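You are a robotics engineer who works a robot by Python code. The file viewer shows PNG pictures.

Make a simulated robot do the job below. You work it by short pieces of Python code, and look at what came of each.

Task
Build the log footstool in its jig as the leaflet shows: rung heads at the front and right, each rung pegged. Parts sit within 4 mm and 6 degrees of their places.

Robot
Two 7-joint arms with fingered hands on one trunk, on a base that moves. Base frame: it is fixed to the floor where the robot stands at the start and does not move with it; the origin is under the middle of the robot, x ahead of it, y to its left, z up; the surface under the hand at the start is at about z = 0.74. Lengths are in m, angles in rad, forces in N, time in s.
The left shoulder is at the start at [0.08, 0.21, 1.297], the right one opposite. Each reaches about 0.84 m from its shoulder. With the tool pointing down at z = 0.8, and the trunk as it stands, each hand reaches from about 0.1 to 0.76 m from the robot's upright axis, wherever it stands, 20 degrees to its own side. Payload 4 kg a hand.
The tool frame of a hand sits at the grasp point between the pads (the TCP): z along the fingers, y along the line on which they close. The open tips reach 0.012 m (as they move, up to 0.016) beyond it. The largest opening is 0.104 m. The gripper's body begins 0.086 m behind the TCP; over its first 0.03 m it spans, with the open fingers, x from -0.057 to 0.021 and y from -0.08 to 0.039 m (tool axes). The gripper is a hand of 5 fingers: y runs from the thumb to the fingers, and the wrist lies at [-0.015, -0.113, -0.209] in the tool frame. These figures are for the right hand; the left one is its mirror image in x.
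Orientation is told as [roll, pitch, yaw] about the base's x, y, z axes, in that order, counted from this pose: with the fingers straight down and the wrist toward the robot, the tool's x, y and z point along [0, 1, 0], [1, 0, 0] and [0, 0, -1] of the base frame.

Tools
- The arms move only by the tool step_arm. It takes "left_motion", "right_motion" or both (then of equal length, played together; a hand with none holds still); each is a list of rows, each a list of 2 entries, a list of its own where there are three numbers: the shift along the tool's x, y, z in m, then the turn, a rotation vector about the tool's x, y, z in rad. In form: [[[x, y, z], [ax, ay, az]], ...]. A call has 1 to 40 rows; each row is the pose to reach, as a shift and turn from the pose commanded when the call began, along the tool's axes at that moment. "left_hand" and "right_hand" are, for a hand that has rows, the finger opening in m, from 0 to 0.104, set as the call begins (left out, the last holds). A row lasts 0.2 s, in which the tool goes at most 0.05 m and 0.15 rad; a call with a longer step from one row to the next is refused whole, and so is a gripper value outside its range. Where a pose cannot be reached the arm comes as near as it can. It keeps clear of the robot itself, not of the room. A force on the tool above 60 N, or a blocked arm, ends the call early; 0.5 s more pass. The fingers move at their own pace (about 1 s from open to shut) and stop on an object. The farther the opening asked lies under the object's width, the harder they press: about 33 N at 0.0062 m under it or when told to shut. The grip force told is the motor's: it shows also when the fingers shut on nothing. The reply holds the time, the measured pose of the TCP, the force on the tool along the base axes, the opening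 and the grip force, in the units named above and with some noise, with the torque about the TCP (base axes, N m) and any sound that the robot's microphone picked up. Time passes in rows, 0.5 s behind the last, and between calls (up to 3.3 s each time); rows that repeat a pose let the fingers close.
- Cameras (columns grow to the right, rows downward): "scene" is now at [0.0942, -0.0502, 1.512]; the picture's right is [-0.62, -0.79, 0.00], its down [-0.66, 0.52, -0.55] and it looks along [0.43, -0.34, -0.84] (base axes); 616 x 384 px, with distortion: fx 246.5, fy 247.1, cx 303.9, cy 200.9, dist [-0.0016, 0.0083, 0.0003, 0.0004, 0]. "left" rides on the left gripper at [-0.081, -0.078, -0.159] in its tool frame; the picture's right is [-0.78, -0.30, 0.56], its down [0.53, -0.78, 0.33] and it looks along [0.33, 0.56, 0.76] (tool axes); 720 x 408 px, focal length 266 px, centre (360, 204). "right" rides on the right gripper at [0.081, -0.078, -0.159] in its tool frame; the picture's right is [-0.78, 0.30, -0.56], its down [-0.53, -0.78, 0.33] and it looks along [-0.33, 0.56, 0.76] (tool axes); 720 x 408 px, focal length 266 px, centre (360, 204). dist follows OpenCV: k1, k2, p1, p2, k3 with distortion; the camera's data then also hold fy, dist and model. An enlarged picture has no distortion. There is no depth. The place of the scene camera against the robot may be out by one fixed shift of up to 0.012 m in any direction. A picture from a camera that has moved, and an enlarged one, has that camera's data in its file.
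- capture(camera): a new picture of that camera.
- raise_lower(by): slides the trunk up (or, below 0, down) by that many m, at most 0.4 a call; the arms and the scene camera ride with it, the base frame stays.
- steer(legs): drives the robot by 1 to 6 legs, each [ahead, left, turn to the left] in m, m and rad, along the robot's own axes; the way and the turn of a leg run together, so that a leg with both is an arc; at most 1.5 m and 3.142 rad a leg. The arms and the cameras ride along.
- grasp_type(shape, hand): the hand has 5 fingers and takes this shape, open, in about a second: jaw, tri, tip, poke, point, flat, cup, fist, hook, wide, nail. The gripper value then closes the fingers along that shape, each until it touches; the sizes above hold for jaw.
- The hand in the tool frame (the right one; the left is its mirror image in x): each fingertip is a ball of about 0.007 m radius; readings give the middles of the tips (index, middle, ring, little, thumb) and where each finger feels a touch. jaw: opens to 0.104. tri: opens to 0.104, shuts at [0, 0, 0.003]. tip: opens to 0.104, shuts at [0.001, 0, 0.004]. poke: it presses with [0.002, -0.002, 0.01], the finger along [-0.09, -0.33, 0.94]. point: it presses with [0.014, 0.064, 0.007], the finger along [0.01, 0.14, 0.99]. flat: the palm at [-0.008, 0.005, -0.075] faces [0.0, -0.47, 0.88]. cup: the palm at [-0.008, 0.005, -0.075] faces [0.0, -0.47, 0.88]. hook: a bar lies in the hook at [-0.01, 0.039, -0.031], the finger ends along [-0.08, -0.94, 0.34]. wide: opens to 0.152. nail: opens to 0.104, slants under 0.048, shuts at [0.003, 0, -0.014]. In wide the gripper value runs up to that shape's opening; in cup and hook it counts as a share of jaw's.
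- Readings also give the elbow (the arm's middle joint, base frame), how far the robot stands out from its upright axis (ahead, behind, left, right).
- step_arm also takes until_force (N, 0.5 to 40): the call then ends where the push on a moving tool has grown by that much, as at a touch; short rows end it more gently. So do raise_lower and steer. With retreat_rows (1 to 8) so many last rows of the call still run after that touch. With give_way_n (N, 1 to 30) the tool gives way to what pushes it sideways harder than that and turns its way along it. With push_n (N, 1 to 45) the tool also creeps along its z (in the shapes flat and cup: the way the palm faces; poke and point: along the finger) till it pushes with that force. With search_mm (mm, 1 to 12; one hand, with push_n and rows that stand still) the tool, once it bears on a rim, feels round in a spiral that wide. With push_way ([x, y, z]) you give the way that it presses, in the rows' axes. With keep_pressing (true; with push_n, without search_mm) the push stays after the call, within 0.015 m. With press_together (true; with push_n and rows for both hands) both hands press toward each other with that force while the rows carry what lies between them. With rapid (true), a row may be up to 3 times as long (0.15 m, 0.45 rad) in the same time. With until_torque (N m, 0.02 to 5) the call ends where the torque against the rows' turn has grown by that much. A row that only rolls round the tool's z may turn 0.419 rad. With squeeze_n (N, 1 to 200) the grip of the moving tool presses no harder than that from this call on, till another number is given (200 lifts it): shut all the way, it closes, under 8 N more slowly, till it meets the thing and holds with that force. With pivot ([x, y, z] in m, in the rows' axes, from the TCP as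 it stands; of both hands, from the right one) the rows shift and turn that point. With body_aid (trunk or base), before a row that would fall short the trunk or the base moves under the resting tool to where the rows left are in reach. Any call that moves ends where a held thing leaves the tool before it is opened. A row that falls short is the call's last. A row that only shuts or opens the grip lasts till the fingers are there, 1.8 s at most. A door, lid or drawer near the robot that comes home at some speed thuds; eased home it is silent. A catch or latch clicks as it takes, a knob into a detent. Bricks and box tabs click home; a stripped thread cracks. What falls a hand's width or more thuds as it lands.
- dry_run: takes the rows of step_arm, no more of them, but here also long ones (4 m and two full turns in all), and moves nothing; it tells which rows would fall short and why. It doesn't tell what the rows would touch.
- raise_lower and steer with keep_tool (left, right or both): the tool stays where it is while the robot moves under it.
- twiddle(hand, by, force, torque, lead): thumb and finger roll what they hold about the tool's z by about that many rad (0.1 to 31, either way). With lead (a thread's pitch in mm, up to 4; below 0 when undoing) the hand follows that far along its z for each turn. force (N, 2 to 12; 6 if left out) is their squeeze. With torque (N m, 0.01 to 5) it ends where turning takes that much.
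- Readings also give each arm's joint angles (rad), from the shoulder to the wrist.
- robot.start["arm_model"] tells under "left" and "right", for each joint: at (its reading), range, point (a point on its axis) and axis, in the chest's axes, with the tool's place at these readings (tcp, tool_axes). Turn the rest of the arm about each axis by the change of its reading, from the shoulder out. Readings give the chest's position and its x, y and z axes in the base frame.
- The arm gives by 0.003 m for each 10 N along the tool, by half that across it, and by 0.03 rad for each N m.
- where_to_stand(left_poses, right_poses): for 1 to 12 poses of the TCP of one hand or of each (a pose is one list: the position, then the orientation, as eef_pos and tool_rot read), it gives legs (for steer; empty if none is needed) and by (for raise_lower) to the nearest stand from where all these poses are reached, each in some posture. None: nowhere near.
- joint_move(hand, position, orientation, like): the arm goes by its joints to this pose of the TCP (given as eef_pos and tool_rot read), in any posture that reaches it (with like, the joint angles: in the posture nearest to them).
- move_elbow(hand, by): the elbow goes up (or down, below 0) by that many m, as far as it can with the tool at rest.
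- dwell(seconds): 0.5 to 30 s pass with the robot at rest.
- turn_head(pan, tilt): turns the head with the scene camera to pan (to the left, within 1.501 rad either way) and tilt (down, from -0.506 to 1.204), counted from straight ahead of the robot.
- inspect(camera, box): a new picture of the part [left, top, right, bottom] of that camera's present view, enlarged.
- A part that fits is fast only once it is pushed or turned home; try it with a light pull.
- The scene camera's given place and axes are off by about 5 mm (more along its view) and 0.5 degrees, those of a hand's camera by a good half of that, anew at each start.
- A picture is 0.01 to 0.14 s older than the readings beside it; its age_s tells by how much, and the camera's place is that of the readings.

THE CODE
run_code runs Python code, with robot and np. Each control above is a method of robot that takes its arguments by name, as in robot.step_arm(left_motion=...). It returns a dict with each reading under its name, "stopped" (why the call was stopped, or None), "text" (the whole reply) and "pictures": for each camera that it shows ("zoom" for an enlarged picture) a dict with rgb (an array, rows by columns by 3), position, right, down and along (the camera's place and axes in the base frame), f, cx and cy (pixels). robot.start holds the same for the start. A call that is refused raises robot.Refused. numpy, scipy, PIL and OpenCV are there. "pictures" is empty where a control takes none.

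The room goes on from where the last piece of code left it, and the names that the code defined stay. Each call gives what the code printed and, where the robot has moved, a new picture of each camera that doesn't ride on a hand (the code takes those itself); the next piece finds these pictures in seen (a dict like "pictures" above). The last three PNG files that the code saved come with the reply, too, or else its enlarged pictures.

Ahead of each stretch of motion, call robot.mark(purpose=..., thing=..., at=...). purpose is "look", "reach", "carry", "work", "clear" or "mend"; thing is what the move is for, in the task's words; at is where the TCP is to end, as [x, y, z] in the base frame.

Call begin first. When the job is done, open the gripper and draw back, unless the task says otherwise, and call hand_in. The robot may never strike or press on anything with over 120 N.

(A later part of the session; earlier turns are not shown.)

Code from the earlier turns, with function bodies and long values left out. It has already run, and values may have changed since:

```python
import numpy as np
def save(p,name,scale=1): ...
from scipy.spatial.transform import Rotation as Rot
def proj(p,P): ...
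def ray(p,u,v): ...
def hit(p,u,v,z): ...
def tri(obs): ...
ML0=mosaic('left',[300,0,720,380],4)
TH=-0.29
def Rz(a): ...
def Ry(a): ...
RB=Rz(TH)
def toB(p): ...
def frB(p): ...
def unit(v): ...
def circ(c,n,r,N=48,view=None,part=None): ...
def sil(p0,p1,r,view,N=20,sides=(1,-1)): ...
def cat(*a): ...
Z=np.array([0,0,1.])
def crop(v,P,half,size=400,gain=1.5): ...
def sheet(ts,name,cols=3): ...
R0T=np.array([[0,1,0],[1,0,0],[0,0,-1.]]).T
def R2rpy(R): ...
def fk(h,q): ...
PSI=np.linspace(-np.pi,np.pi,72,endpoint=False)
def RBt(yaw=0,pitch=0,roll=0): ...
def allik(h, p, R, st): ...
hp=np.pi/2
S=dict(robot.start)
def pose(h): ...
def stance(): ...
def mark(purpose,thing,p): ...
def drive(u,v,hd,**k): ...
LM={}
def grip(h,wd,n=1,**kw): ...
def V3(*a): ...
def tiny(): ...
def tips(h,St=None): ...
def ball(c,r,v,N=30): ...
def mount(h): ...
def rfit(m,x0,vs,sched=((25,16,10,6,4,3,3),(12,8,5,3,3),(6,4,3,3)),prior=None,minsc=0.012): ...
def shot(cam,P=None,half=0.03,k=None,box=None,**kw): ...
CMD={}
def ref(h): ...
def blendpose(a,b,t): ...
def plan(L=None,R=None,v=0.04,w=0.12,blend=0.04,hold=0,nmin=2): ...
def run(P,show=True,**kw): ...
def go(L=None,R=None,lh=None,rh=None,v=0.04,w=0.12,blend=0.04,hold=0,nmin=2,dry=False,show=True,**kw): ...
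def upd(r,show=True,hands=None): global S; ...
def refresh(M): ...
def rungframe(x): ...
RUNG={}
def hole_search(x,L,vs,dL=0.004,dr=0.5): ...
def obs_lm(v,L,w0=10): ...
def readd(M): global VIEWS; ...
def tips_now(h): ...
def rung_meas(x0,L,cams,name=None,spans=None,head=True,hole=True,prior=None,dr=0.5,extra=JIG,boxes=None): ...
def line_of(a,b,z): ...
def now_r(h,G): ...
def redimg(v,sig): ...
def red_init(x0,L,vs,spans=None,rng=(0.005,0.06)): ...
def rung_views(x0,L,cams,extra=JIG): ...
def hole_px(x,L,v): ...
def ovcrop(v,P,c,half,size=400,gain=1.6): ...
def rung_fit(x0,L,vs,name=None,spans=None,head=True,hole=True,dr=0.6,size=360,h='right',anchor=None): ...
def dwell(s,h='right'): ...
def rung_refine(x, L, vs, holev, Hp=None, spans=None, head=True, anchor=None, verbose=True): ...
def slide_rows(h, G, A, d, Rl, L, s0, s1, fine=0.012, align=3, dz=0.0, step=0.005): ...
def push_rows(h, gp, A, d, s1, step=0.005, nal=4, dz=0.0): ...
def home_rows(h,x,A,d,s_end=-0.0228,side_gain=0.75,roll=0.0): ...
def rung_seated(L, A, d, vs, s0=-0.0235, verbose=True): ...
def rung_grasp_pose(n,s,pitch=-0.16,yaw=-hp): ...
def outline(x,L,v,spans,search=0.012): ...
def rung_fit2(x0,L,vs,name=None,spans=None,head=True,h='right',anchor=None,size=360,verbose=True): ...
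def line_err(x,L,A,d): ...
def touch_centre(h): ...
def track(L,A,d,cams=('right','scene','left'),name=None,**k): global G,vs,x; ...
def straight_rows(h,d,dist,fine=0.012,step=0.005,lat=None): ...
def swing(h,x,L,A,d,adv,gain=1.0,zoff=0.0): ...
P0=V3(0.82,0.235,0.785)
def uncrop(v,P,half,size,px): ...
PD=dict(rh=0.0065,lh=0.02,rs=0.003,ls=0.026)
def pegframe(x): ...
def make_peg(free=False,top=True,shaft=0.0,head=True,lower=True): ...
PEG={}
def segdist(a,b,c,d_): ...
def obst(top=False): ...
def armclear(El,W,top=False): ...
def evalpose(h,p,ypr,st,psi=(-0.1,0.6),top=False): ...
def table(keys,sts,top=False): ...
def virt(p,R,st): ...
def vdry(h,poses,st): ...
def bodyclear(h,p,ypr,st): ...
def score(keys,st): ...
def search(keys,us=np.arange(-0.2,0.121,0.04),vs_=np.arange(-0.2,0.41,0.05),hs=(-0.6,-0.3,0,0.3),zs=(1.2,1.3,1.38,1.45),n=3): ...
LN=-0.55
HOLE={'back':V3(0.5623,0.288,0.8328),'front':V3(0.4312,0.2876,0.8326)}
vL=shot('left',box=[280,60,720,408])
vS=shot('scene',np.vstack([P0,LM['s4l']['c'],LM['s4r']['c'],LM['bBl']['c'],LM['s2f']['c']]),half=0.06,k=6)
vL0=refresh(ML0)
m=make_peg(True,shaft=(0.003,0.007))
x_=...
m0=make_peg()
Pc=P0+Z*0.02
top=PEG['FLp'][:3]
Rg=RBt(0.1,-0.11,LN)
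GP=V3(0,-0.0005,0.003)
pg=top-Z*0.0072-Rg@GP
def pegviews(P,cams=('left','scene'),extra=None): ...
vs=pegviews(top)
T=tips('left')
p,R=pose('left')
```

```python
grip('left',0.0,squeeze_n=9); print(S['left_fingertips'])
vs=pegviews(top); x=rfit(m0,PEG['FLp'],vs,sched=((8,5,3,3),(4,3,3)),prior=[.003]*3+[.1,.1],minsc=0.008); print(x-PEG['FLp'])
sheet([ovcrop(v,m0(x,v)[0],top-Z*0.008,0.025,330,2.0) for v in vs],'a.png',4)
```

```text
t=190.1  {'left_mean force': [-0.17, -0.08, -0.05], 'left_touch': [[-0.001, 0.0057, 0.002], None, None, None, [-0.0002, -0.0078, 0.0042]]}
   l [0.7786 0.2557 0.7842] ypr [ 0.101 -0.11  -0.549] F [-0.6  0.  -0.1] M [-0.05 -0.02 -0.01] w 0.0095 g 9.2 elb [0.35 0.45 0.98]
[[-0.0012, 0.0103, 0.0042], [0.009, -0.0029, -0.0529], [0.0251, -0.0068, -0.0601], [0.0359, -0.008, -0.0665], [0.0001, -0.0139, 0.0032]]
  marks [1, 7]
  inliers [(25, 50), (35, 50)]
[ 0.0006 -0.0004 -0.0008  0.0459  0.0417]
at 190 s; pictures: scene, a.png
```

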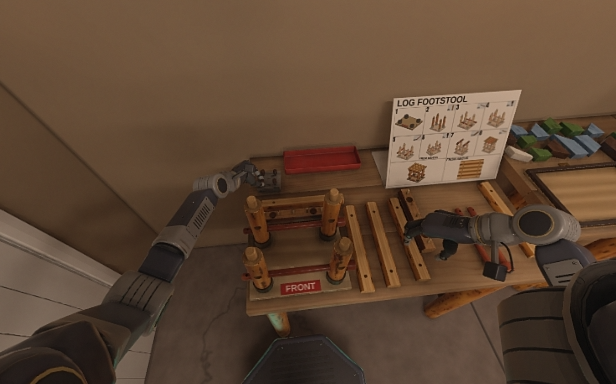

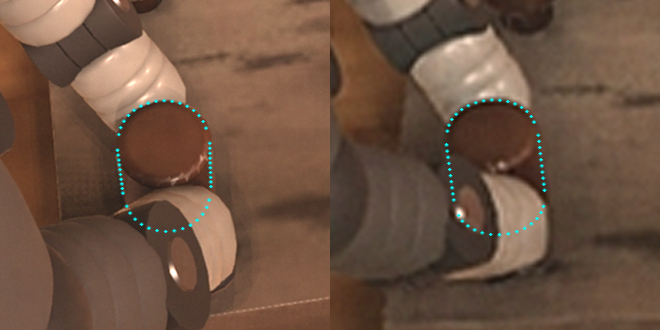

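```python
def peg_inhand(h,x): p,R=pose(h); c,a=pegframe(x); return R.T@(c-p),R.T@a
def peg_hand(Gp,top,yaw):
    # hand pose, of about this yaw, that holds the peg upright with its top there
    R=RBt(yaw,-0.11,LN); a=R@Gp[1]; rv=np.cross(a,Z); R=Rot.from_rotvec(rv/(np.linalg.norm(rv)+1e-12)*np.arcsin(np.linalg.norm(rv))).as_matrix()@R; return top-R@Gp[0],R
def now_p(h,Gp):
    p,R=pose(h); a=R@Gp[1]; rv=np.cross(Z,a); rv=rv/(np.linalg.norm(rv)+1e-12)*np.arcsin(np.linalg.norm(rv)); return np.r_[p+R@Gp[0],rv[:2]]
Gp=peg_inhand('left',np.r_[x[:3],0,0]); H=HOLE['back']; pt,Rt=peg_hand(Gp,H+Z*0.057,-0.2)
p,R=ref('left'); mark('carry','peg',pt-Z*0.04)
P=plan(L=[(p+Z*0.055,R,0.012),(V3(0.66,0.325,0.89),Rt,0.05),(pt+V3(0,0.008,0.006),Rt,0.01),(pt,Rt)],v=0.03)['left']
P=[(p+Z*0.003,R),(p+Z*0.010,R)]+[q for q in P if q[0][2]>p[2]+0.016]; run({'left':P})
x0=now_p('left',Gp); vs=pegviews(np.array([H,H+Z*0.06])); 
sheet([ovcrop(v,np.vstack([m0(x0,v)[0],circ(H,Z,0.0037,16)[0]]),H+Z*0.03,0.04,500,2.0) for v in vs],'a.png',4)
```

```text
t=193.3  {'left_touch': [[-0.0011, 0.0059, 0.0031], None, None, None, [-0.0014, -0.0079, 0.003]]}
   l [0.5626 0.29   0.8879] ypr [-0.199 -0.107 -0.552] F [1.1 0.5 0.2] M [-0.   -0.02  0.07] w 0.0093 g 9.0 elb [0.18 0.4  0.92]
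     off target (mm) [-0.6 -0.6  1.9]
  marks [2, 7]
at 193 s; pictures: scene, a.png
```

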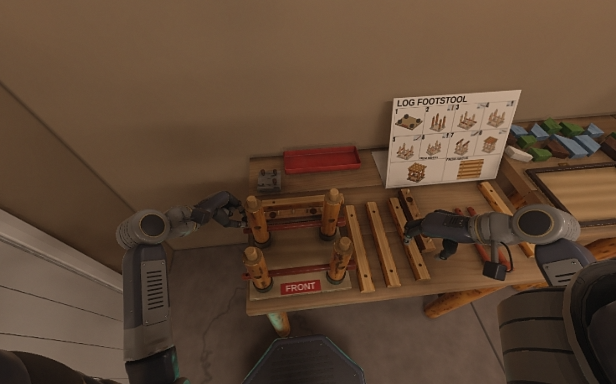

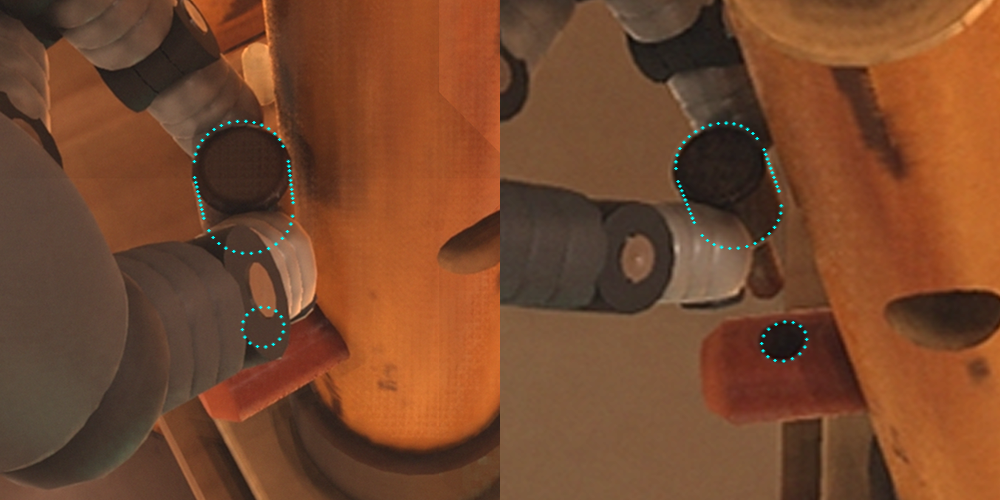

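```python
def make_peg2(tipv,free=False,topfull=True):
    ids=[id(v) for v in tipv]
    def m(x,v):
        c,a=pegframe(x); D=dict(PD); Lp=x[5] if free else PD['L']; rs=x[6] if free else PD['rs']
        parts=[sil(c-a*0.002,c-a*(D['lh']-0.002),D['rh'],v,8),circ(c-a*0.0005,a,D['rh']-0.0001,18,v,('far',1.5))]
        if id(v) in ids: parts+=[circ(c-a*(D['lh']-0.0003),a,D['rh']-0.0002,12,v,('near',1.3)),sil(c-a*(D['lh']+0.012),c-a*(Lp-0.004),rs,v,10),circ(c-a*(Lp-0.002),a,rs,10,v,('near',1.2))]
        return cat(*parts)
    return m
tp=uncrop(vs[1],H+Z*0.03,0.04,500,(266,283)); rd=ray(vs[1],*tp); c,a=pegframe(x0); o=vs[1]['position']; tt=((c-o)[:2]@rd[:2])/(rd[:2]@rd[:2]); q=o+rd*tt; print('tip if upright',q,c[2]-q[2]+0.002,q-c)
m=make_peg2([vs[1]],True); x=rfit(m,[*x0,c[2]-q[2]+0.002,0.003],vs,sched=((8,5,3,3),(4,3,3)),prior=[.002]*3+[.08,.08,.005,.0005],minsc=0.008); print(x,x0)
sheet([ovcrop(v,np.vstack([m(x,v)[0],circ(H,Z,0.0037,16)[0]]),H+Z*(0.05 if i==0 else 0.032),0.015 if i==0 else 0.022,450,2.5) for i,v in enumerate(vs)],'a.png',4)
```

```text
tip if upright [0.5618 0.2873 0.8529] 0.04072660007873852 [ 0.     -0.0001 -0.0387]
  inliers [(20, 34), (59, 76)]
[ 0.5613  0.2878  0.891  -0.0164 -0.0012  0.04    0.0025] [ 0.5618  0.2874  0.8917 -0.0023  0.0035]
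at 193 s; pictures: a.png
```

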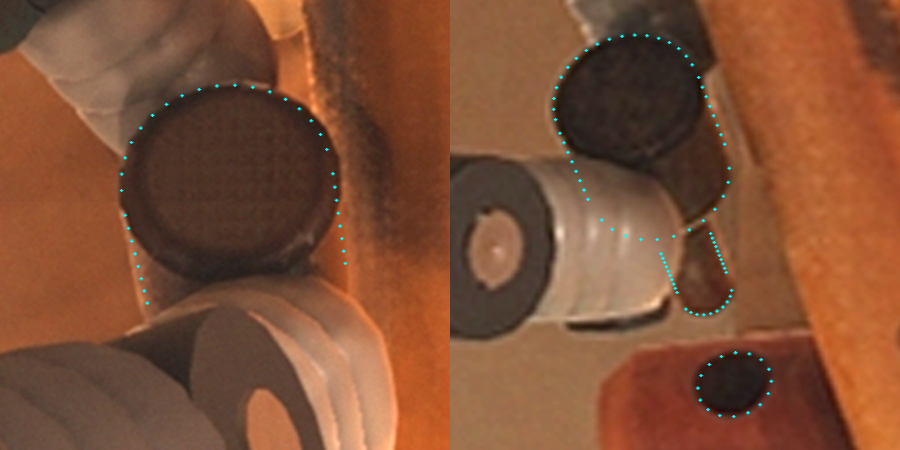

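```python
PD.update(L=0.040,rs=0.0025)
def peg_down(h,x,H,gap=0.001,force=3):
    c,a=pegframe(x); tip=c-a*PD['L']; lat=H-tip; lat[2]=0; r0=ref(h); dz=c[2]-(H[2]+PD['lh']+gap); free=tip[2]-H[2]; ds=[]; s=0
    while s<dz-1e-6: s=min(dz,s+(0.005 if (s<free-0.008 or s>free+0.004) else 0.003)); ds.append(s)
    ps=[(r0[0]+lat*min(1,(i+1)/2)-Z*s,r0[1]) for i,s in enumerate(ds)]; mark('carry','peg',ps[-1][0]); return run({h:ps},until_force=force)
Gp=peg_inhand('left',x); peg_down('left',x,H)
x0=now_p('left',Gp); vs=pegviews(np.array([H,H+Z*0.03])); x=rfit(m0,x0,vs,sched=((6,4,3),(3,3)),prior=[.002]*3+[.08,.08],minsc=0.008); print(x0,x)
sheet([ovcrop(v,m0(x,v)[0],H+Z*0.01,0.025,400,2.2) for v in vs],'a.png',4)
```

```text
t=195.6  {'left_touch': [[-0.0011, 0.0056, 0.0028], None, None, None, [-0.0006, -0.0076, 0.0028]]}
   l [0.5634 0.2917 0.8465] ypr [-0.196 -0.106 -0.552] F [-0.   0.7 -0.8] M [ 0.02 -0.   -0.02] w 0.0093 g 8.9 elb [0.17 0.38 0.93]
     off target (mm) [-0.4  0.5  0.4]
  marks [2, 7]
  inliers [(15, 50), (33, 50)]
[ 0.5622  0.2895  0.8496 -0.0162 -0.0003] [ 0.5633  0.2886  0.848  -0.0173  0.0209]
at 196 s; pictures: scene, a.png
```

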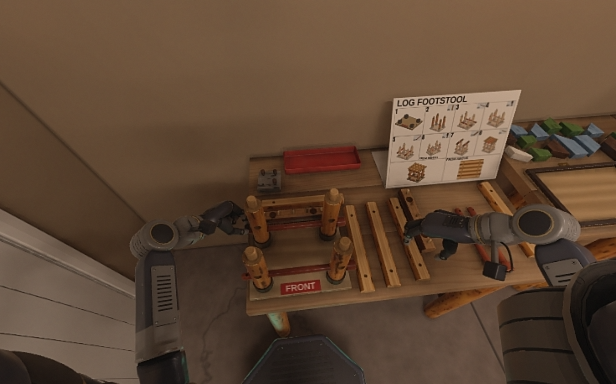

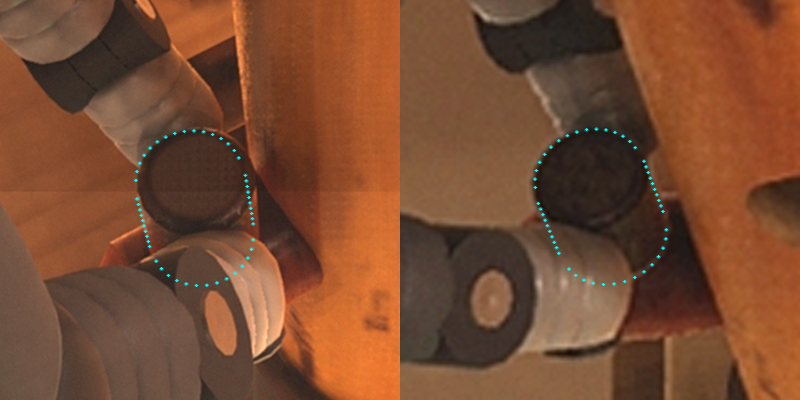

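```python
mark('clear','peg',pose('left')[0]+V3(0,0.03,0.03)); grip('left',0.028)
p,R=ref('left'); top=PEG['BLp'][:3]; Rg=RBt(0.0,-0.09,LN); pg=top-Z*0.0072-Rg@GP
print(evalpose('left',pg,(0,-0.09,LN),stance()))
W=[(p+V3(0,0.035,0.03),R,0.015),(V3(0.70,0.32,0.87),Rg,0.05),(pg+Z*0.05,Rg,0.025),(pg+Z*0.02,Rg)]
r=go(L=W+[(pg,Rg)],dry=True)
mark('reach','peg',pg); go(L=W); print(S['left_fingertips'])
vs=pegviews(np.array([H,top])); xp=rfit(m0,[*(H+Z*0.0163),0,0],vs[1:],sched=((6,4,3),(3,3)),prior=[.002,.002,.001,.1,.1],minsc=0.008); print('placed',xp)
x=rfit(m0,PEG['BLp'],vs,sched=((6,4,3),(3,3)),prior=[.002]*3+[.02,.02],minsc=0.008); print(x,PEG['BLp'])
sheet([ovcrop(vs[1],m0(xp,vs[1])[0],H+Z*0.005,0.025,330,2.2)]+[ovcrop(v,m0(x,v)[0],top,0.04,330,2.2) for v in vs],'a.png',4)
```

```text
t=197.1  {'left_mean force': [-0.24, -0.12, -0.04]}
   l [0.5634 0.2921 0.8462] ypr [-0.199 -0.105 -0.55 ] F [ 0.9  0.6 -0.1] M [-0.02  0.02 -0.01] w 0.0274 g 0.0 elb [0.17 0.38 0.93]
(np.float64(1.3055701836159153), np.float64(0.4045355809611194), np.float64(0.059957988015793676), np.float64(1.3055701836159153))
dry 12 rows: every row is in reach
left 
t=199.9  
   l [0.8219 0.25   0.8057] ypr [-0.005 -0.094 -0.551] F [ 0.4 -0.1 -0.2] M [ 0.02 -0.02  0.02] w 0.0275 g 0.1 elb [0.4  0.43 1.02]
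     off target (mm) [ 0.3 -1.5  1.1]
[[0.0002, 0.022, 0.0037], [0.0082, -0.0043, -0.0469], [0.0246, -0.0071, -0.0545], [0.0372, -0.0082, -0.0614], [-0.0002, -0.022, 0.0035]]
  marks [0, 7]
  inliers [(44, 50)]
placed [ 0.5623  0.2887  0.8492 -0.021   0.0648]
  inliers [(26, 50), (15, 50)]
[ 0.8184  0.2506  0.7929  0.0081 -0.1033] [ 0.8214  0.2499  0.7892  0.0082 -0.0023]
at 200 s; pictures: scene, a.png
```

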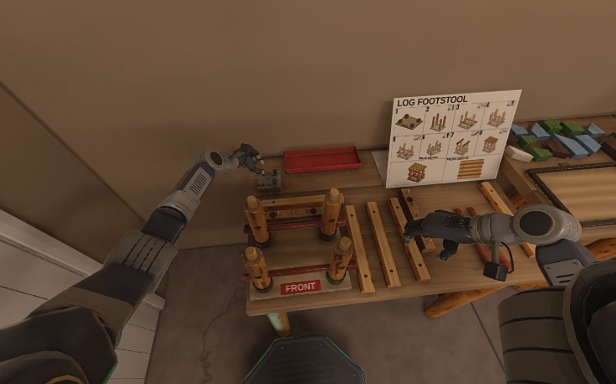

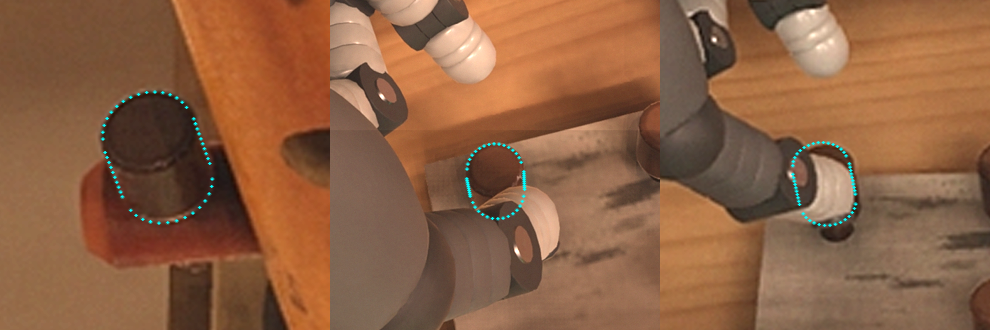

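```python
PLACED={'back':xp}
p,R=pose('left'); r0=ref('left'); pgc=pg+(r0[0]-p)*0.5
go(L=[(pgc+Z*0.011,Rg,0.006),(pgc,Rg)],v=0.008,w=0.08); p,R=pose('left'); e=R.T@(top-Z*0.0072-p); print('peg in tool',e)
if abs(e[0])<0.0016:
    grip('left',0.0,squeeze_n=9); vs=pegviews(top); x=rfit(m0,PEG['BLp'],vs,sched=((6,4,3,3),(4,3,3)),prior=[.002]*3+[.05,.05],minsc=0.008); print(x-PEG['BLp'])
    sheet([ovcrop(v,m0(x,v)[0],top-Z*0.008,0.025,250,2.0) for v in vs],'a.png',4)
else: tiny()
```

```text
t=201.6  
   l [0.821  0.2519 0.785 ] ypr [-0.005 -0.094 -0.551] F [-0.   0.4  0.3] M [0.04 0.01 0.03] w 0.0275 g 0.0 elb [0.41 0.43 1.02]
     off target (mm) [-0.6  0.1  0.7]
peg in tool [-0.0001  0.0001  0.0037]
t=203.1  {'left_mean force': [-0.14, -0.2, 0.15], 'left_touch': [[-0.0007, 0.0061, 0.0051], None, None, None, [0.0002, -0.0077, 0.0024]]}
   l [0.8206 0.2519 0.7849] ypr [-0.005 -0.094 -0.551] F [ 0.3 -0.7 -0.6] M [0.04 0.02 0.  ] w 0.0091 g 8.8 elb [0.41 0.43 1.02]
  marks [0, 7]
  inliers [(18, 50), (29, 50)]
[-0.001   0.0004  0.0002 -0.0099 -0.0169]
at 203 s; pictures: scene, a.png
```

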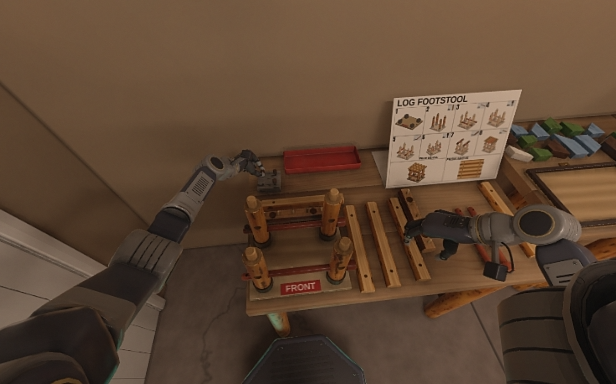

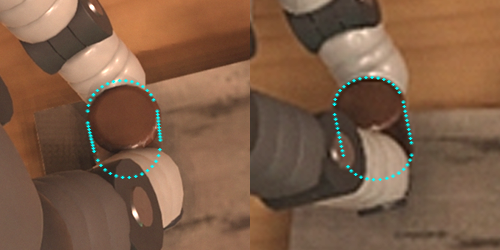

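```python
def peg_carry(H,W,Gp,yaw,cams=('left','scene'),extra=None):
    pt,Rt=peg_hand(Gp,H+Z*0.049,yaw); p,R=ref('left'); mark('carry','peg',pt-Z*0.032)
    P=plan(L=[(p+Z*0.05,R,0.012)]+W(pt,Rt,R),v=0.035)['left']; i0=[i for i,q in enumerate(P) if q[0][2]>p[2]+0.016][0]
    run({'left':[(p+Z*0.003,R),(p+Z*0.010,R)]+P[i0:]})
def peg_measure(Gp,H,cams=('left','scene'),extra=None):
    x0=now_p('left',Gp); vs=pegviews(np.array([H,H+Z*0.06]),cams,extra); m=make_peg2(vs[1:])
    x=rfit(m,x0,vs,sched=((10,6,4,3,3),(5,3,3)),prior=[.002]*3+[.15,.15],minsc=0.008); c,a=pegframe(x); print(x0,x,'tip-hole',np.round((c-a*PD['L']-H)*1000,1))
    sheet([ovcrop(v,np.vstack([m(x,v)[0],circ(H,Z,0.0037,16)[0]]),H+Z*(0.04 if i==0 else 0.025),0.018 if i==0 else 0.03,380,2.3) for i,v in enumerate(vs)],'a.png',4); return x,vs
Gp=peg_inhand('left',np.r_[(x[:3]+PEG['BLp'][:3])/2,0,0]); H=HOLE['front']
peg_carry(H,lambda pt,Rt,R:[(V3(0.66,0.335,0.895),Rt,0.06),(pt+V3(0.03,0.03,0.012),Rt,0.03),(pt,Rt)],Gp,-0.2)
x,vs=peg_measure(Gp,H)
```

```text
t=207.7  {'left_touch': [[-0.0008, 0.0063, 0.0039], None, None, None, [0.0001, -0.008, 0.0029]]}
   l [0.4326 0.2886 0.8772] ypr [-0.196 -0.09  -0.547] F [-0.9 -0.6  0.4] M [-0.01  0.04  0.03] w 0.0064 g 9.3 elb [0.12 0.22 0.98]
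     off target (mm) [ 1.3 -0.9 -0.1]
  marks [5, 7]
  inliers [(10, 34), (30, 76)]
[0.4325 0.2867 0.8815 0.0047 0.0031] [ 0.4316  0.2868  0.8825  0.0082 -0.0694] tip-hole [ 3.2 -0.5 10. ]
at 208 s; pictures: scene, a.png
```

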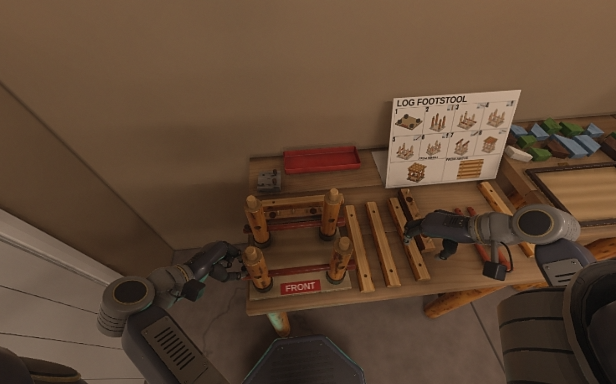

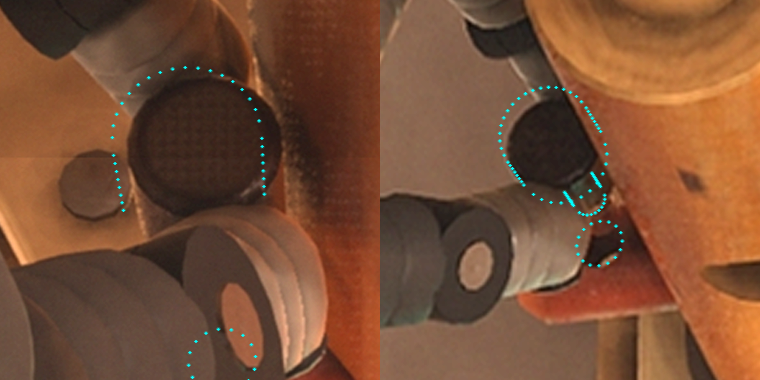

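```python
Pc=H+Z*0.02; sheet([crop(vs[1],Pc,0.022,600,2.5),crop(vs[0],H+Z*0.04,0.022,600,2.2)],'a.png'); print(S['left_fingertips'])
```

```text
[[-0.0009, 0.0115, 0.0048], [0.0082, -0.0018, -0.0577], [0.025, -0.003, -0.0657], [0.0358, -0.0061, -0.0701], [-0.0008, -0.0127, 0.0031]]
at 208 s; pictures: a.png
```

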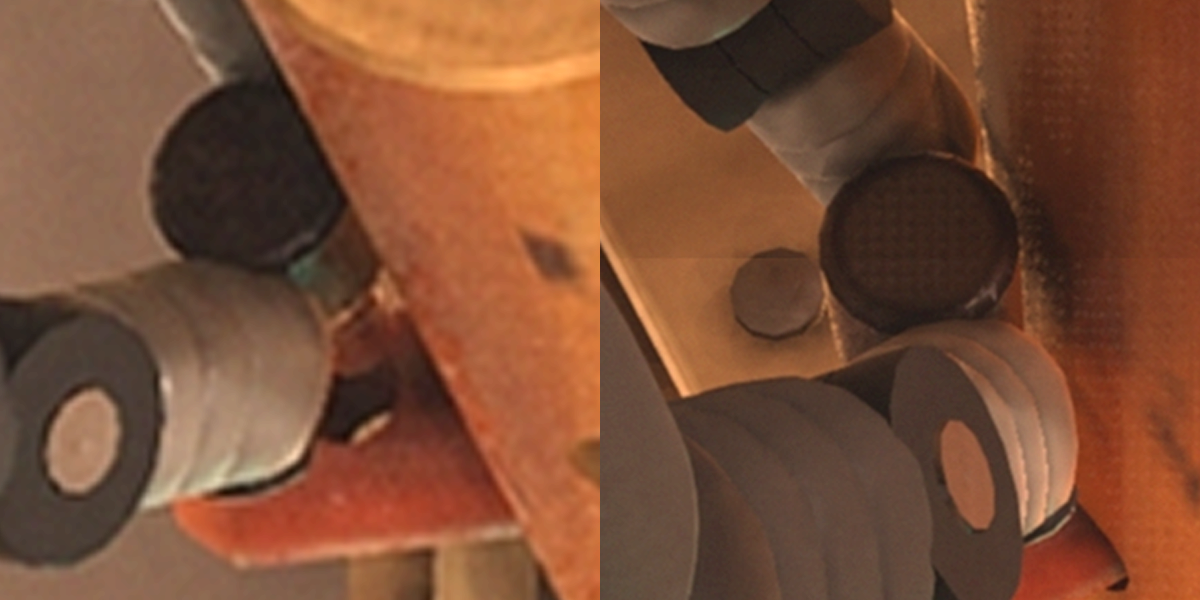

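```python
topc,rr=tri([(vs[1],*uncrop(vs[1],Pc,0.022,600,(248,176))),(vs[0],*uncrop(vs[0],H+Z*0.04,0.022,600,(319,242)))]); print(topc,rr)
def on_ray(v,uv,c,L):
    rd=ray(v,*uv); o=v['position']-c; b=o@rd; t=-b+np.sqrt(b*b-o@o+L*L); return v['position']+rd*t
u0=uncrop(vs[1],Pc,0.022,600,(248,176)); tl=hit(vs[0],*uncrop(vs[0],H+Z*0.04,0.022,600,(319,242)),0.8815); print('top at z .8815',tl,hit(vs[1],*u0,0.8815))
tip=on_ray(vs[1],uncrop(vs[1],Pc,0.022,600,(366,340)),tl,0.038); print('tip',tip,'hole',hit(vs[1],*uncrop(vs[1],Pc,0.022,600,(357,400)),H[2]),H)
a=unit(tl-tip); xs_=np.r_[tl,np.cross(Z,a)[:2]]; m=make_peg2(vs[1:]); x=rfit(m,xs_,vs,sched=((4,3,3),(3,3)),prior=[.001]*3+[.03,.03],minsc=0.008); c,a=pegframe(x); print(xs_,x,'tip-hole',np.round((c-a*PD['L']-H)*1000,1))
sheet([ovcrop(v,np.vstack([m(x,v)[0],circ(H,Z,0.0037,16)[0]]),H+Z*(0.04 if i==0 else 0.025),0.016 if i==0 else 0.018,330,2.3) for i,v in enumerate(vs)],'a.png',4)
```

```text
[0.4298 0.2858 0.8815] [0.0002 0.0002]
top at z .8815 [0.43   0.2858 0.8815] [0.4297 0.2857 0.8815]
tip [0.431  0.2845 0.8435] hole [0.4305 0.2871 0.8326] [0.4312 0.2876 0.8326]
  inliers [(17, 34), (45, 76)]
[ 0.43    0.2858  0.8815 -0.0354 -0.0263] [ 0.4303  0.2858  0.8817 -0.0187 -0.0192] tip-hole [-0.1 -2.5  9.1]
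at 208 s; pictures: a.png
```

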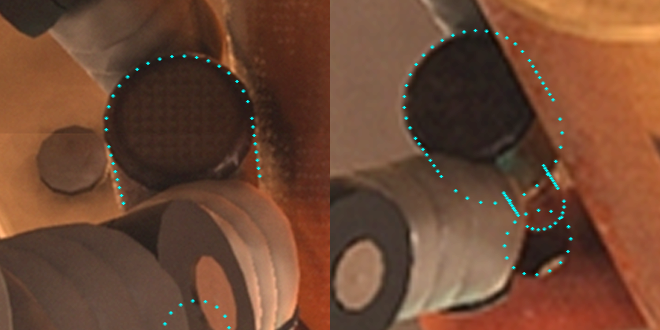

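```python
Gp=peg_inhand('left',x); c,a=pegframe(x); lat=H-(c-a*PD['L']); lat[2]=0; r0=ref('left'); dz=c[2]-(H[2]+PD['lh']+0.001)
ds=[0.001,0.003,0.005,0.008,0.011,0.014,0.019,0.024,0.028,dz]; ps=[(r0[0]+lat*min(1,(i+1)/2)-Z*s,r0[1]) for i,s in enumerate(ds)]
mark('carry','peg',ps[-1][0]); run({'left':ps},until_force=3)
x0=now_p('left',Gp); vs=pegviews(np.array([H,H+Z*0.03])); x=rfit(m0,x0,vs,sched=((6,4,3),(3,3)),prior=[.002]*3+[.08,.08],minsc=0.008); print(x0,x)
sheet([ovcrop(v,m0(x,v)[0],H+Z*0.01,0.025,330,2.2) for v in vs],'a.png',4)
```

```text
t=210.1  {'left_touch': [[-0.0009, 0.0055, 0.004], None, None, None, [-0.0006, -0.008, 0.0027]]}
   l [0.432  0.2898 0.8457] ypr [-0.196 -0.092 -0.549] F [-0.1  0.2  0.6] M [ 0.03 -0.    0.02] w 0.0065 g 9.1 elb [0.12 0.22 0.98]
     off target (mm) [-0.1 -1.7  0.3]
  marks [3, 7]
  inliers [(16, 50), (29, 50)]
[ 0.4296  0.2871  0.8502 -0.0211 -0.0208] [ 0.4301  0.2874  0.8498 -0.0276  0.0225]
at 210 s; pictures: scene, a.png
```

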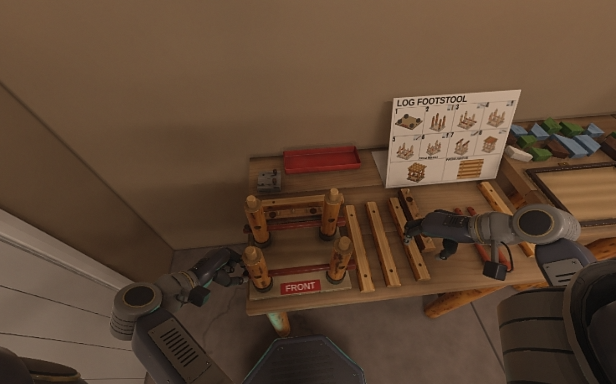

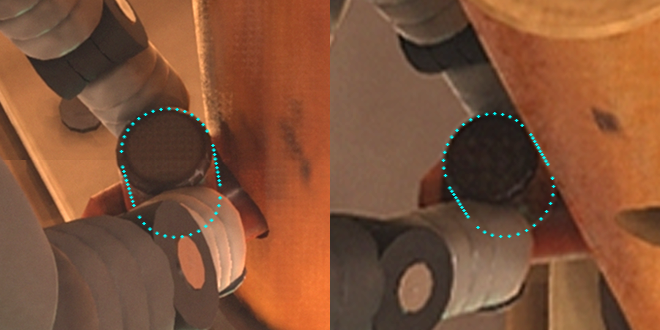

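```python
mark('clear','peg',pose('left')[0]+V3(0,0.03,0.03)); grip('left',0.028)
ins=lambda v_:[('right',(0.275,v_,0.877),(hp,0,0)),('right',(0.345,v_,0.877),(hp,0,0)),('right',(0.255,v_,0.872),(hp,0,-0.75)),('right',(0.398,v_,0.872),(hp,0,-0.75))]
pk=[('right',(0.489,-0.441,0.756),(hp,0,0))]
print(search(ins(0.055)+ins(0.255)+pk,us=np.arange(-0.14,0.13,0.03),vs_=np.arange(-0.3,0.0,0.04),hs=(0,0.15,0.3,0.45,0.6),zs=(1.15,1.227,1.3),n=8)); tiny()
```

```text
t=211.6  {'left_mean force': [0.01, -0.03, 0.31]}
   l [0.432  0.29   0.8456] ypr [-0.197 -0.092 -0.549] F [-0.1  0.1 -0.1] M [-0.02  0.01  0.01] w 0.0289 g 0.0 elb [0.12 0.22 0.98]
[(0.4, (-0.08, -0.18, 0.45, 1.15)), (0.39, (-0.14, -0.18, 0.6, 1.15)), (0.39, (-0.08, -0.14, 0.3, 1.15)), (0.39, (-0.08, -0.18, 0.6, 1.227)), (0.37, (-0.11, -0.14, 0.45, 1.15)), (0.36, (-0.08, -0.14, 0.45, 1.227)), (0.36, (-0.08, -0.14, 0.45, 1.15)), (0.36, (-0.11, -0.18, 0.6, 1.227))]
at 212 s; pictures: scene, t.png
```

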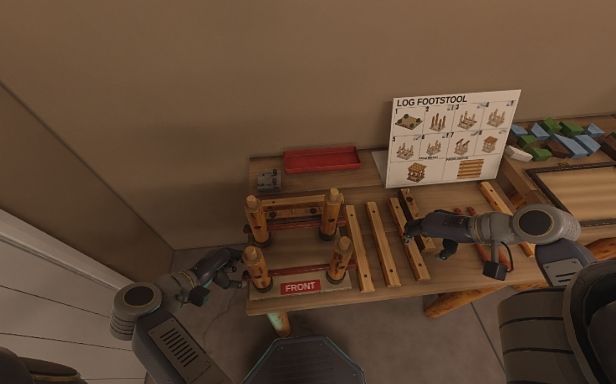

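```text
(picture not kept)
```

```python
stI=(-0.08,-0.16,0.5,1.227)
def camview(h,p,R):
    t,Rm=mount(h); Rc=R@Rm; return dict(position=p+R@t,right=Rc[:,0],down=Rc[:,1],along=Rc[:,2],f=265.6,cx=360,cy=204)
TG=np.array([[0.40,0.055,0.87],[0.30,0.055,0.87],[0.53,0.055,0.87],[0.40,0.255,0.87],[0.31,0.255,0.87],[0.53,0.255,0.87]])
best=[]; rng=np.random.default_rng(0)
for i in range(30000):
    p=V3(rng.uniform(0.15,0.42),rng.uniform(0.37,0.5),rng.uniform(0.85,1.0)); ypr=(rng.uniform(-1.2,0.2),rng.uniform(-0.7,0.1),rng.uniform(-0.7,0.2)); R=RBt(*ypr); v=camview('left',p,R); uv=proj(v,TG)
    mg=min(uv[:,0].min()-350,700-uv[:,0].max(),uv[:,1].min()-15,390-uv[:,1].max())
    if mg<0 or v['position'][1]<0.36: continue
    e=evalpose('left',p,ypr,stI)
    if e is None or e[0]<0.3 or e[1]<0.45: continue
    best.append((v['position'][0]*1.0-v['position'][2]*0.7+min(mg,30)*0.002,p,ypr,v['position'],mg,e[:2]))
best.sort(key=lambda b:-b[0])
for b in best[:5]: print(b[1],np.round(b[2],2),b[3],round(b[4]),np.round(b[5],2))
print(vdry('right',[(k[1],k[2]) for k in pk+ins(0.055)+ins(0.255)],stI)); tiny()
```

```text
[0.325  0.373  0.9108] [ 0.01  0.06 -0.59] [0.2584 0.3935 1.0927] 17 [0.54 0.51]
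[0.3518 0.3708 0.9448] [-0.11 -0.16 -0.54] [0.2489 0.3946 1.1084] 23 [0.56 0.47]
[0.3598 0.3733 0.9653] [-0.43 -0.33 -0.25] [0.2254 0.3923 1.1049] 35 [0.52 0.49]
[0.2791 0.374  0.9046] [-0.01  0.04 -0.64] [0.2083 0.4045 1.0835] 36 [0.46 0.64]
[0.3346 0.3731 0.9901] [-0.07  0.06 -0.59] [0.2694 0.3985 1.1718] 38 [0.4  0.48]
right hand would fall short: row 2, 3, 4 (row 2: joint 1 at its end (1 is at the shoulder); short by 0.158 m and 0.0 rad; another posture of the arm reaches the last pose; with body_aid the robot looks for a place from which the rows are in reach)
at 212 s; pictures: scene, t.png
```

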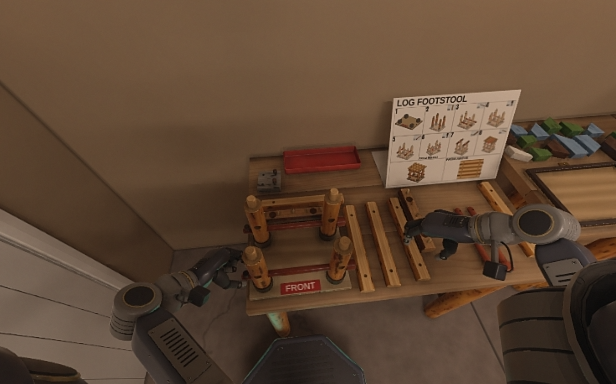

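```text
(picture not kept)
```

```python
print(S['right_joint angles'],S['left_joint angles'])
def showq(h,p,ypr,st,psis=(0,0.35,0.7,1.05)):
    q,El,mg,W=allik(h,V3(*p),RBt(*ypr),st)
    for ps_ in psis: i=np.argmin(abs(PSI-ps_)); print('   psi',ps_,np.round(q[i],2),np.round(El[i],2),round(mg[i],2))
for k in (pk[0],ins(0.055)[0],ins(0.055)[2],ins(0.255)[0]): print(k[1]); showq(*k,stI,(0,0.7))
I=lambda v_:[(k[1],k[2]) for k in ins(v_)]; PK=[(pk[0][1],pk[0][2])]
print('1',vdry('right',I(0.055),stI)); print('2',vdry('right',PK,stI))
path=PK+[((0.489,-0.44,0.88),(hp,0,0)),((0.42,-0.3,0.88),(hp,0,0)),((0.34,-0.15,0.88),(hp,0,0)),((0.28,-0.05,0.88),(hp,0,0))]+I(0.055)
print('3',vdry('right',path,stI)); tiny()
```

```text
[-1.147, -0.904, 1.421, 1.934, 1.393, -1.258, -0.901] [1.241, -0.571, -0.524, 2.084, 0.625, -1.553, -0.822]
(0.489, -0.441, 0.756)
   psi 0 [ 1.04  0.72  0.    0.7   0.55 -1.76 -2.1 ] [ 0.25 -0.4   0.99] 0.25
   psi 0.7 [ 1.34  0.82 -0.88  0.7   1.23 -1.58 -1.95] [ 0.22 -0.48  1.01] 0.43
(0.275, 0.055, 0.877)
   psi 0 [-0.39  0.27  0.    1.77  0.39 -1.52 -0.6 ] [ 0.13 -0.26  0.93] 0.49
   psi 0.7 [ 0.58  0.65 -1.35  1.77  0.75 -1.22 -0.14] [ 0.26 -0.34  0.99] 0.78
(0.255, 0.055, 0.872)
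   psi 0 [-0.93 -0.03  0.    1.9  -0.54 -1.08 -0.34] [ 0.09 -0.34  0.93] 0.66
   psi 0.7 [ 0.48  0.56 -1.84  1.9  -0.33 -1.33  0.21] [ 0.25 -0.32  0.98] 0.66
(0.275, 0.255, 0.877)
   psi 0 [-0.65  0.8   0.    0.97  0.27 -1.19 -0.45] [ 0.17 -0.12  1.  ] 0.82
   psi 0.7 [-0.27  0.94 -0.87  0.97  0.75 -1.03 -0.13] [ 0.27 -0.15  1.04] 0.97
1 right hand would fall short: row 1, 2, 3 (row 1: joint 1 at its end (1 is at the shoulder); short by 0.132 m and 0.105 rad; another posture of the arm reaches the last pose; with body_aid the robot looks for a place from which the rows are in reach)
2 every row is in reach
3 right hand would fall short: row 5, 6, 7, 8 (row 5: joint 1 at its end (1 is at the shoulder); short by 0.028 m and 0.0 rad; another posture of the arm reaches the last pose; with body_aid the robot looks for a place from which the rows are in reach)
at 212 s; pictures: scene, t.png
```

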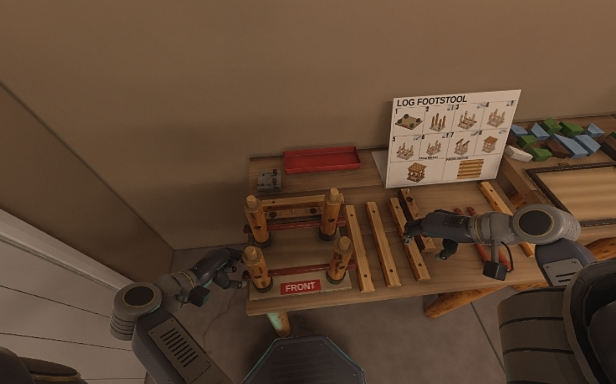

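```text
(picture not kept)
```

```python
LW=(V3(0.325,0.378,0.915),RBt(-0.05,0,-0.57)); pre=virt(*LW,stI); print(pre[0])
s0=np.array(stance()); s0[:2]=toB(S['chest position'])[:2]
def arc(s0,s1,t):
    T=s1[2]-s0[2]; d_=V3(s1[0]-s0[0],s1[1]-s0[1],0); b=Rz(-(s0[2]+T/2))@d_*((T/2)/np.sin(T/2) if abs(T)>1e-4 else 1); a=T*t
    return V3(s0[0],s0[1],0)+Rz(s0[2]+a/2)@b*t*(np.sin(a/2)/(a/2) if abs(a)>1e-6 else 1),s0[2]+a
for t_ in (0.25,0.5,0.75,1):
    o,a=arc(s0,stI,t_); print(t_,o,[o+Rz(a-s0[2])@(q-V3(s0[0],s0[1],0)) for q in (pre[0],pose('right')[0])])
p,R=ref('left'); W=[(p+V3(0,0.045,0.035),R,0.02),(V3(0.56,0.41,0.91),blendpose((p,R),pre,0.6)[1],0.06),pre]
r=go(L=W,dry=True)
if 'every row' in r['text']:
    mark('clear','peg',pre[0]); go(L=W); print(S['left_joint angles'])
    vS=shot('scene',box=[235,160,400,305],k=6)
    for nm in ('back','front'):
        PLACED[nm]=rfit(m0,[*(HOLE[nm]+Z*0.0163),0,0],[vS],sched=((6,4,3),(3,3)),prior=[.002,.002,.0003,.1,.1],minsc=0.008); print(nm,PLACED[nm])
    sheet([ovcrop(vS,m0(PLACED[nm],vS)[0],HOLE[nm]+Z*0.005,0.025,300,2.2) for nm in ('back','front')],'a.png',4)
```

```text
[0.7234 0.4575 0.9154]
0.25 [0.0453 0.099  0.    ] [array([0.6209, 0.4584, 0.9154]), array([ 0.4113, -0.1833,  0.8795])]
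0.5 [-0.0072  0.0182  0.    ] [array([0.5191, 0.4465, 0.9154]), array([ 0.3912, -0.2163,  0.8795])]
0.75 [-0.0492 -0.0686  0.    ] [array([0.4196, 0.4219, 0.9154]), array([ 0.3753, -0.2516,  0.8795])]
1 [-0.08 -0.16  0.  ] [array([0.324 , 0.3852, 0.9154]), array([ 0.364 , -0.2886,  0.8795])]
dry 13 rows: every row is in reach
left 
t=214.6  
   l [0.723  0.4586 0.9159] ypr [-0.547  0.    -0.573] F [ 1.1 -0.7 -0.4] M [ 0.   -0.01  0.  ] w 0.0292 g 0.0 elb [0.4  0.54 1.08]
     off target (mm) [-0.4  1.   0.5]
[0.588, 1.129, -0.613, 0.461, 1.386, -1.478, -0.744]
  reg scene ['s1f', 's1n', 's2f', 's2n', 's3f', 's4l', 'bBr', 'FL', 'bBl'] [-0.  -0.  -0.2 -0.2  0.1  0.4] res 0.08
  inliers [(42, 50)]
back [ 0.5622  0.2884  0.8491  0.0342 -0.0108]
  inliers [(40, 50)]
front [ 0.4308  0.2878  0.8489 -0.0119  0.0548]
at 215 s; pictures: scene, a.png
```

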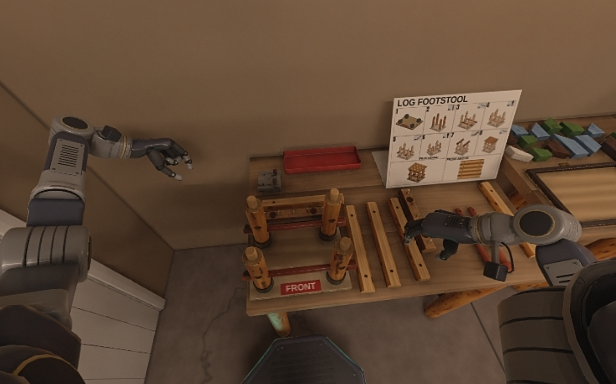

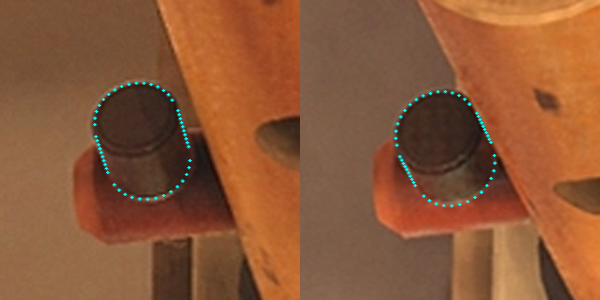

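```python
def stance():
    c=toB(S['chest position']); ax=np.array(S['chest axes']); return (float(c[0]),float(c[1]),float(np.arctan2(ax[0][1],ax[0][0])-TH),float(c[2]))
print(stance())
c,Rm=rungframe(RUNG['r3']); ax=c+Rm[:,0]*0.066; ax[1]=LM['r3']['c'][1]-0.0003
mark('reach','short rung',ax); drive(*stI[:3]); CMD.clear()
Rg=RBt(hp,0,0); pre=V3(ax[0],ax[1],0.82)
q,El,mg,W_=allik('right',pre,Rg,stance()); i=np.argmin(abs(PSI-0.7)); print(q[i],mg[i],S['right_joint angles'])
q0=np.array(S['right_joint angles']); s=stance()
for t_ in (0.2,0.4,0.6,0.8):
    P_,R_,pts,_=fk('right',q0+(q[i]-q0)*t_); o=V3(s[0],s[1],s[3]); print(t_,o+Rz(s[2])@P_,o+Rz(s[2])@pts[3],Rot.from_matrix(Rz(s[2])@R_@R0T.T).as_euler('ZYX'))
```

```text
(0.10857419110712664, 0.17401314612819668, -0.004014162183397674, 1.2271999999999998)
t=217.6  
   l [0.3234 0.3883 0.9163] ypr [-0.049  0.    -0.572] F [-0.4 -0.7 -0.4] M [ 0.01 -0.02 -0.02] w 0.0292 g 0.1 elb [0.   0.3  1.08]
   r [ 0.3635 -0.2853  0.8802] ypr [1.295 0.001 0.001] F [-0.9 -0.5 -0.5] M [-0.    0.01  0.01] w 0.058 g 0.1 elb [ 0.08 -0.54  1.04]
stance [-0.0802 -0.1532  0.4939  1.2262]
[ 1.437   0.7997 -0.9667  1.0579  1.2711 -1.6671 -1.678 ] 0.3400364790821444 [-1.141, -0.904, 1.419, 1.937, 1.395, -1.26, -0.902]
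0.2 [ 0.2593 -0.2115  0.7892] [-0.0009 -0.4461  0.9791] [ 1.1654 -0.173   0.4087]
0.4 [ 0.2718 -0.0873  0.801 ] [ 0.014  -0.3402  0.9378] [ 1.1635 -0.4733  0.5314]
0.6 [ 0.3706 -0.05    0.845 ] [ 0.1035 -0.299   0.9264] [ 1.3846 -0.6458  0.278 ]
0.8 [ 0.4718 -0.1517  0.8505] [ 0.1905 -0.3572  0.9501] [ 1.607  -0.4395 -0.0277]
at 218 s; pictures: scene
```

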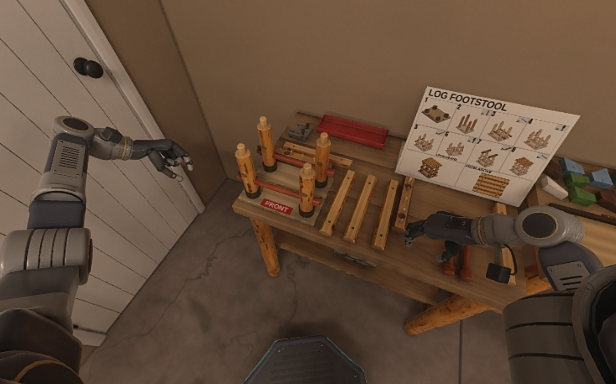

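```python
mark('reach','short rung',ax); upd(robot.move_elbow(hand='right',by=-0.12),True,['right']); print(S['right_joint angles']); CMD.clear()
st=stance(); PK=[((0.48,-0.396,0.80),(hp,0,0)),((0.48,-0.396,0.756),(hp,0,0))]
path=PK+[((0.48,-0.39,0.88),(hp,0,0)),((0.42,-0.3,0.88),(hp,0,0)),((0.34,-0.15,0.88),(hp,0,0)),((0.28,-0.05,0.88),(hp,0,0))]+I(0.055)
print(vdry('right',path,st))
```

```text
t=219.9  
   r [ 0.3631 -0.285   0.8804] ypr [1.295 0.001 0.001] F [0.5 0.2 0. ] M [0.01 0.   0.02] w 0.058 g 0.1 elb [ 0.1  -0.34  0.93]
[-1.716, -0.166, 2.517, 1.937, 0.817, -1.955, -1.241]
right hand would fall short: row 6, 7, 8, 9 (row 6: joint 1 at its end (1 is at the shoulder); short by 0.012 m and 0.0 rad; another posture of the arm reaches the last pose; with body_aid the robot looks for a place from which the rows are in reach)
at 220 s; pictures: scene
```

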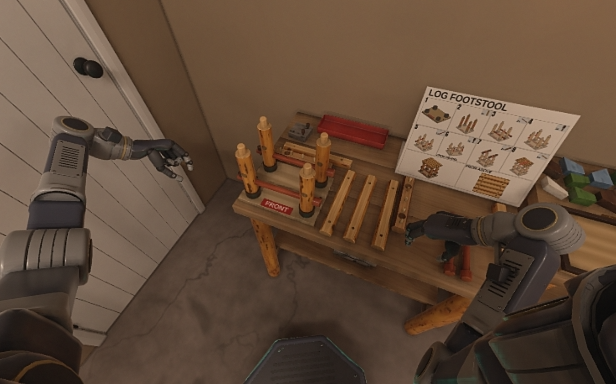

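```python
q0=np.array(S['right_joint angles']); s=stance(); o=V3(s[0],s[1],s[3]); p0=pose('right')[0]
for pre in (V3(0.47,-0.39,0.86),V3(0.43,-0.37,0.87),V3(0.40,-0.33,0.88)):
  q,El,mg,W_=allik('right',pre,RBt(hp-0.1,0,0),s)
  for ps_ in (0.15,0.4,0.7):
    i=np.argmin(abs(PSI-ps_)); T_=np.array([o+Rz(s[2])@fk('right',q0+(q[i]-q0)*t_)[0] for t_ in np.linspace(0,1,11)]); e=unit(pre-p0); dv=(T_-p0)-np.outer((T_-p0)@e,e)
    print(pre,ps_,np.round(q[i],2),'mg %.2f dev %.3f zmin %.3f vmax %.3f'%(mg[i],np.linalg.norm(dv,axis=1).max(),T_[:,2].min(),T_[:,1].max()))
```

```text
[ 0.47 -0.39  0.86] 0.15 [ 1.16  0.61 -0.29  1.25  0.84 -1.95 -1.63] mg 0.05 dev 0.117 zmin 0.822 vmax -0.168
[ 0.47 -0.39  0.86] 0.4 [ 1.38  0.69 -0.68  1.25  1.08 -1.83 -1.54] mg 0.18 dev 0.156 zmin 0.836 vmax -0.133
[ 0.47 -0.39  0.86] 0.7 [ 1.53  0.8  -1.    1.25  1.31 -1.69 -1.48] mg 0.32 dev 0.207 zmin 0.844 vmax -0.094
[ 0.43 -0.37  0.87] 0.15 [ 1.23  0.5  -0.35  1.47  0.87 -2.02 -1.55] mg -0.01 dev 0.080 zmin 0.834 vmax -0.192
[ 0.43 -0.37  0.87] 0.4 [ 1.52  0.59 -0.79  1.47  1.11 -1.87 -1.44] mg 0.14 dev 0.128 zmin 0.845 vmax -0.155
[ 0.43 -0.37  0.87] 0.7 [ 1.68  0.73 -1.11  1.47  1.31 -1.71 -1.38] mg 0.19 dev 0.187 zmin 0.854 vmax -0.116
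[ 0.4  -0.33  0.88] 0.15 [ 1.27  0.39 -0.44  1.67  0.9  -2.03 -1.43] mg -0.02 dev 0.060 zmin 0.845 vmax -0.203
[ 0.4  -0.33  0.88] 0.4 [ 1.61  0.51 -0.93  1.67  1.12 -1.87 -1.32] mg 0.14 dev 0.118 zmin 0.853 vmax -0.164
[ 0.4  -0.33  0.88] 0.7 [ 1.78  0.68 -1.24  1.67  1.31 -1.69 -1.25] mg 0.09 dev 0.186 zmin 0.861 vmax -0.123
at 220 s; pictures: none, as the robot has not moved
```

```python
def jmove(h,p,R,like):
    r=upd(robot.joint_move(hand=h,position=[float(a) for a in frB(p)],orientation=[float(a) for a in R2rpy(RB@R)],like=[float(a) for a in like]),True,[h]); CMD[h]=None; print(S[h+'_joint angles']); return r
pre=V3(0.475,-0.393,0.855); Rp=RBt(hp-0.05,0,0); q,El,mg,W_=allik('right',pre,Rp,s); i=np.argmin(abs(PSI-0.35))
jmove('right',pre,Rp,q[i])
path=PK+[((0.48,-0.39,0.88),(hp,0,0)),((0.42,-0.3,0.88),(hp,0,0)),((0.34,-0.15,0.88),(hp,0,0)),((0.28,-0.05,0.88),(hp,0,0))]+I(0.055)+[((0.3,0.055,0.88),(hp,0,-0.5))]
print(vdry('right',path,stance()))
vh=shot('right',box=[0,0,520,408]); save(vh,'a.png',0.4)
```

```text
t=225.9  
   r [ 0.4759 -0.3933  0.8553] ypr [ 1.522 -0.004 -0.001] F [-0.4 -0.8 -0.5] M [0.04 0.01 0.04] w 0.058 g 0.2 elb [ 0.2  -0.44  0.98]
[1.321, 0.688, -0.593, 1.194, 1.038, -1.864, -1.618]
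every row is in reach
  reg right ['s1f', 's1n', 's2n', 's3n', 's4r', 's4l', 'bBr', 'r4'] [-0.6  0.3  0.3  0.5  0.7  0.5] res 0.14
at 226 s; pictures: scene, a.png
```

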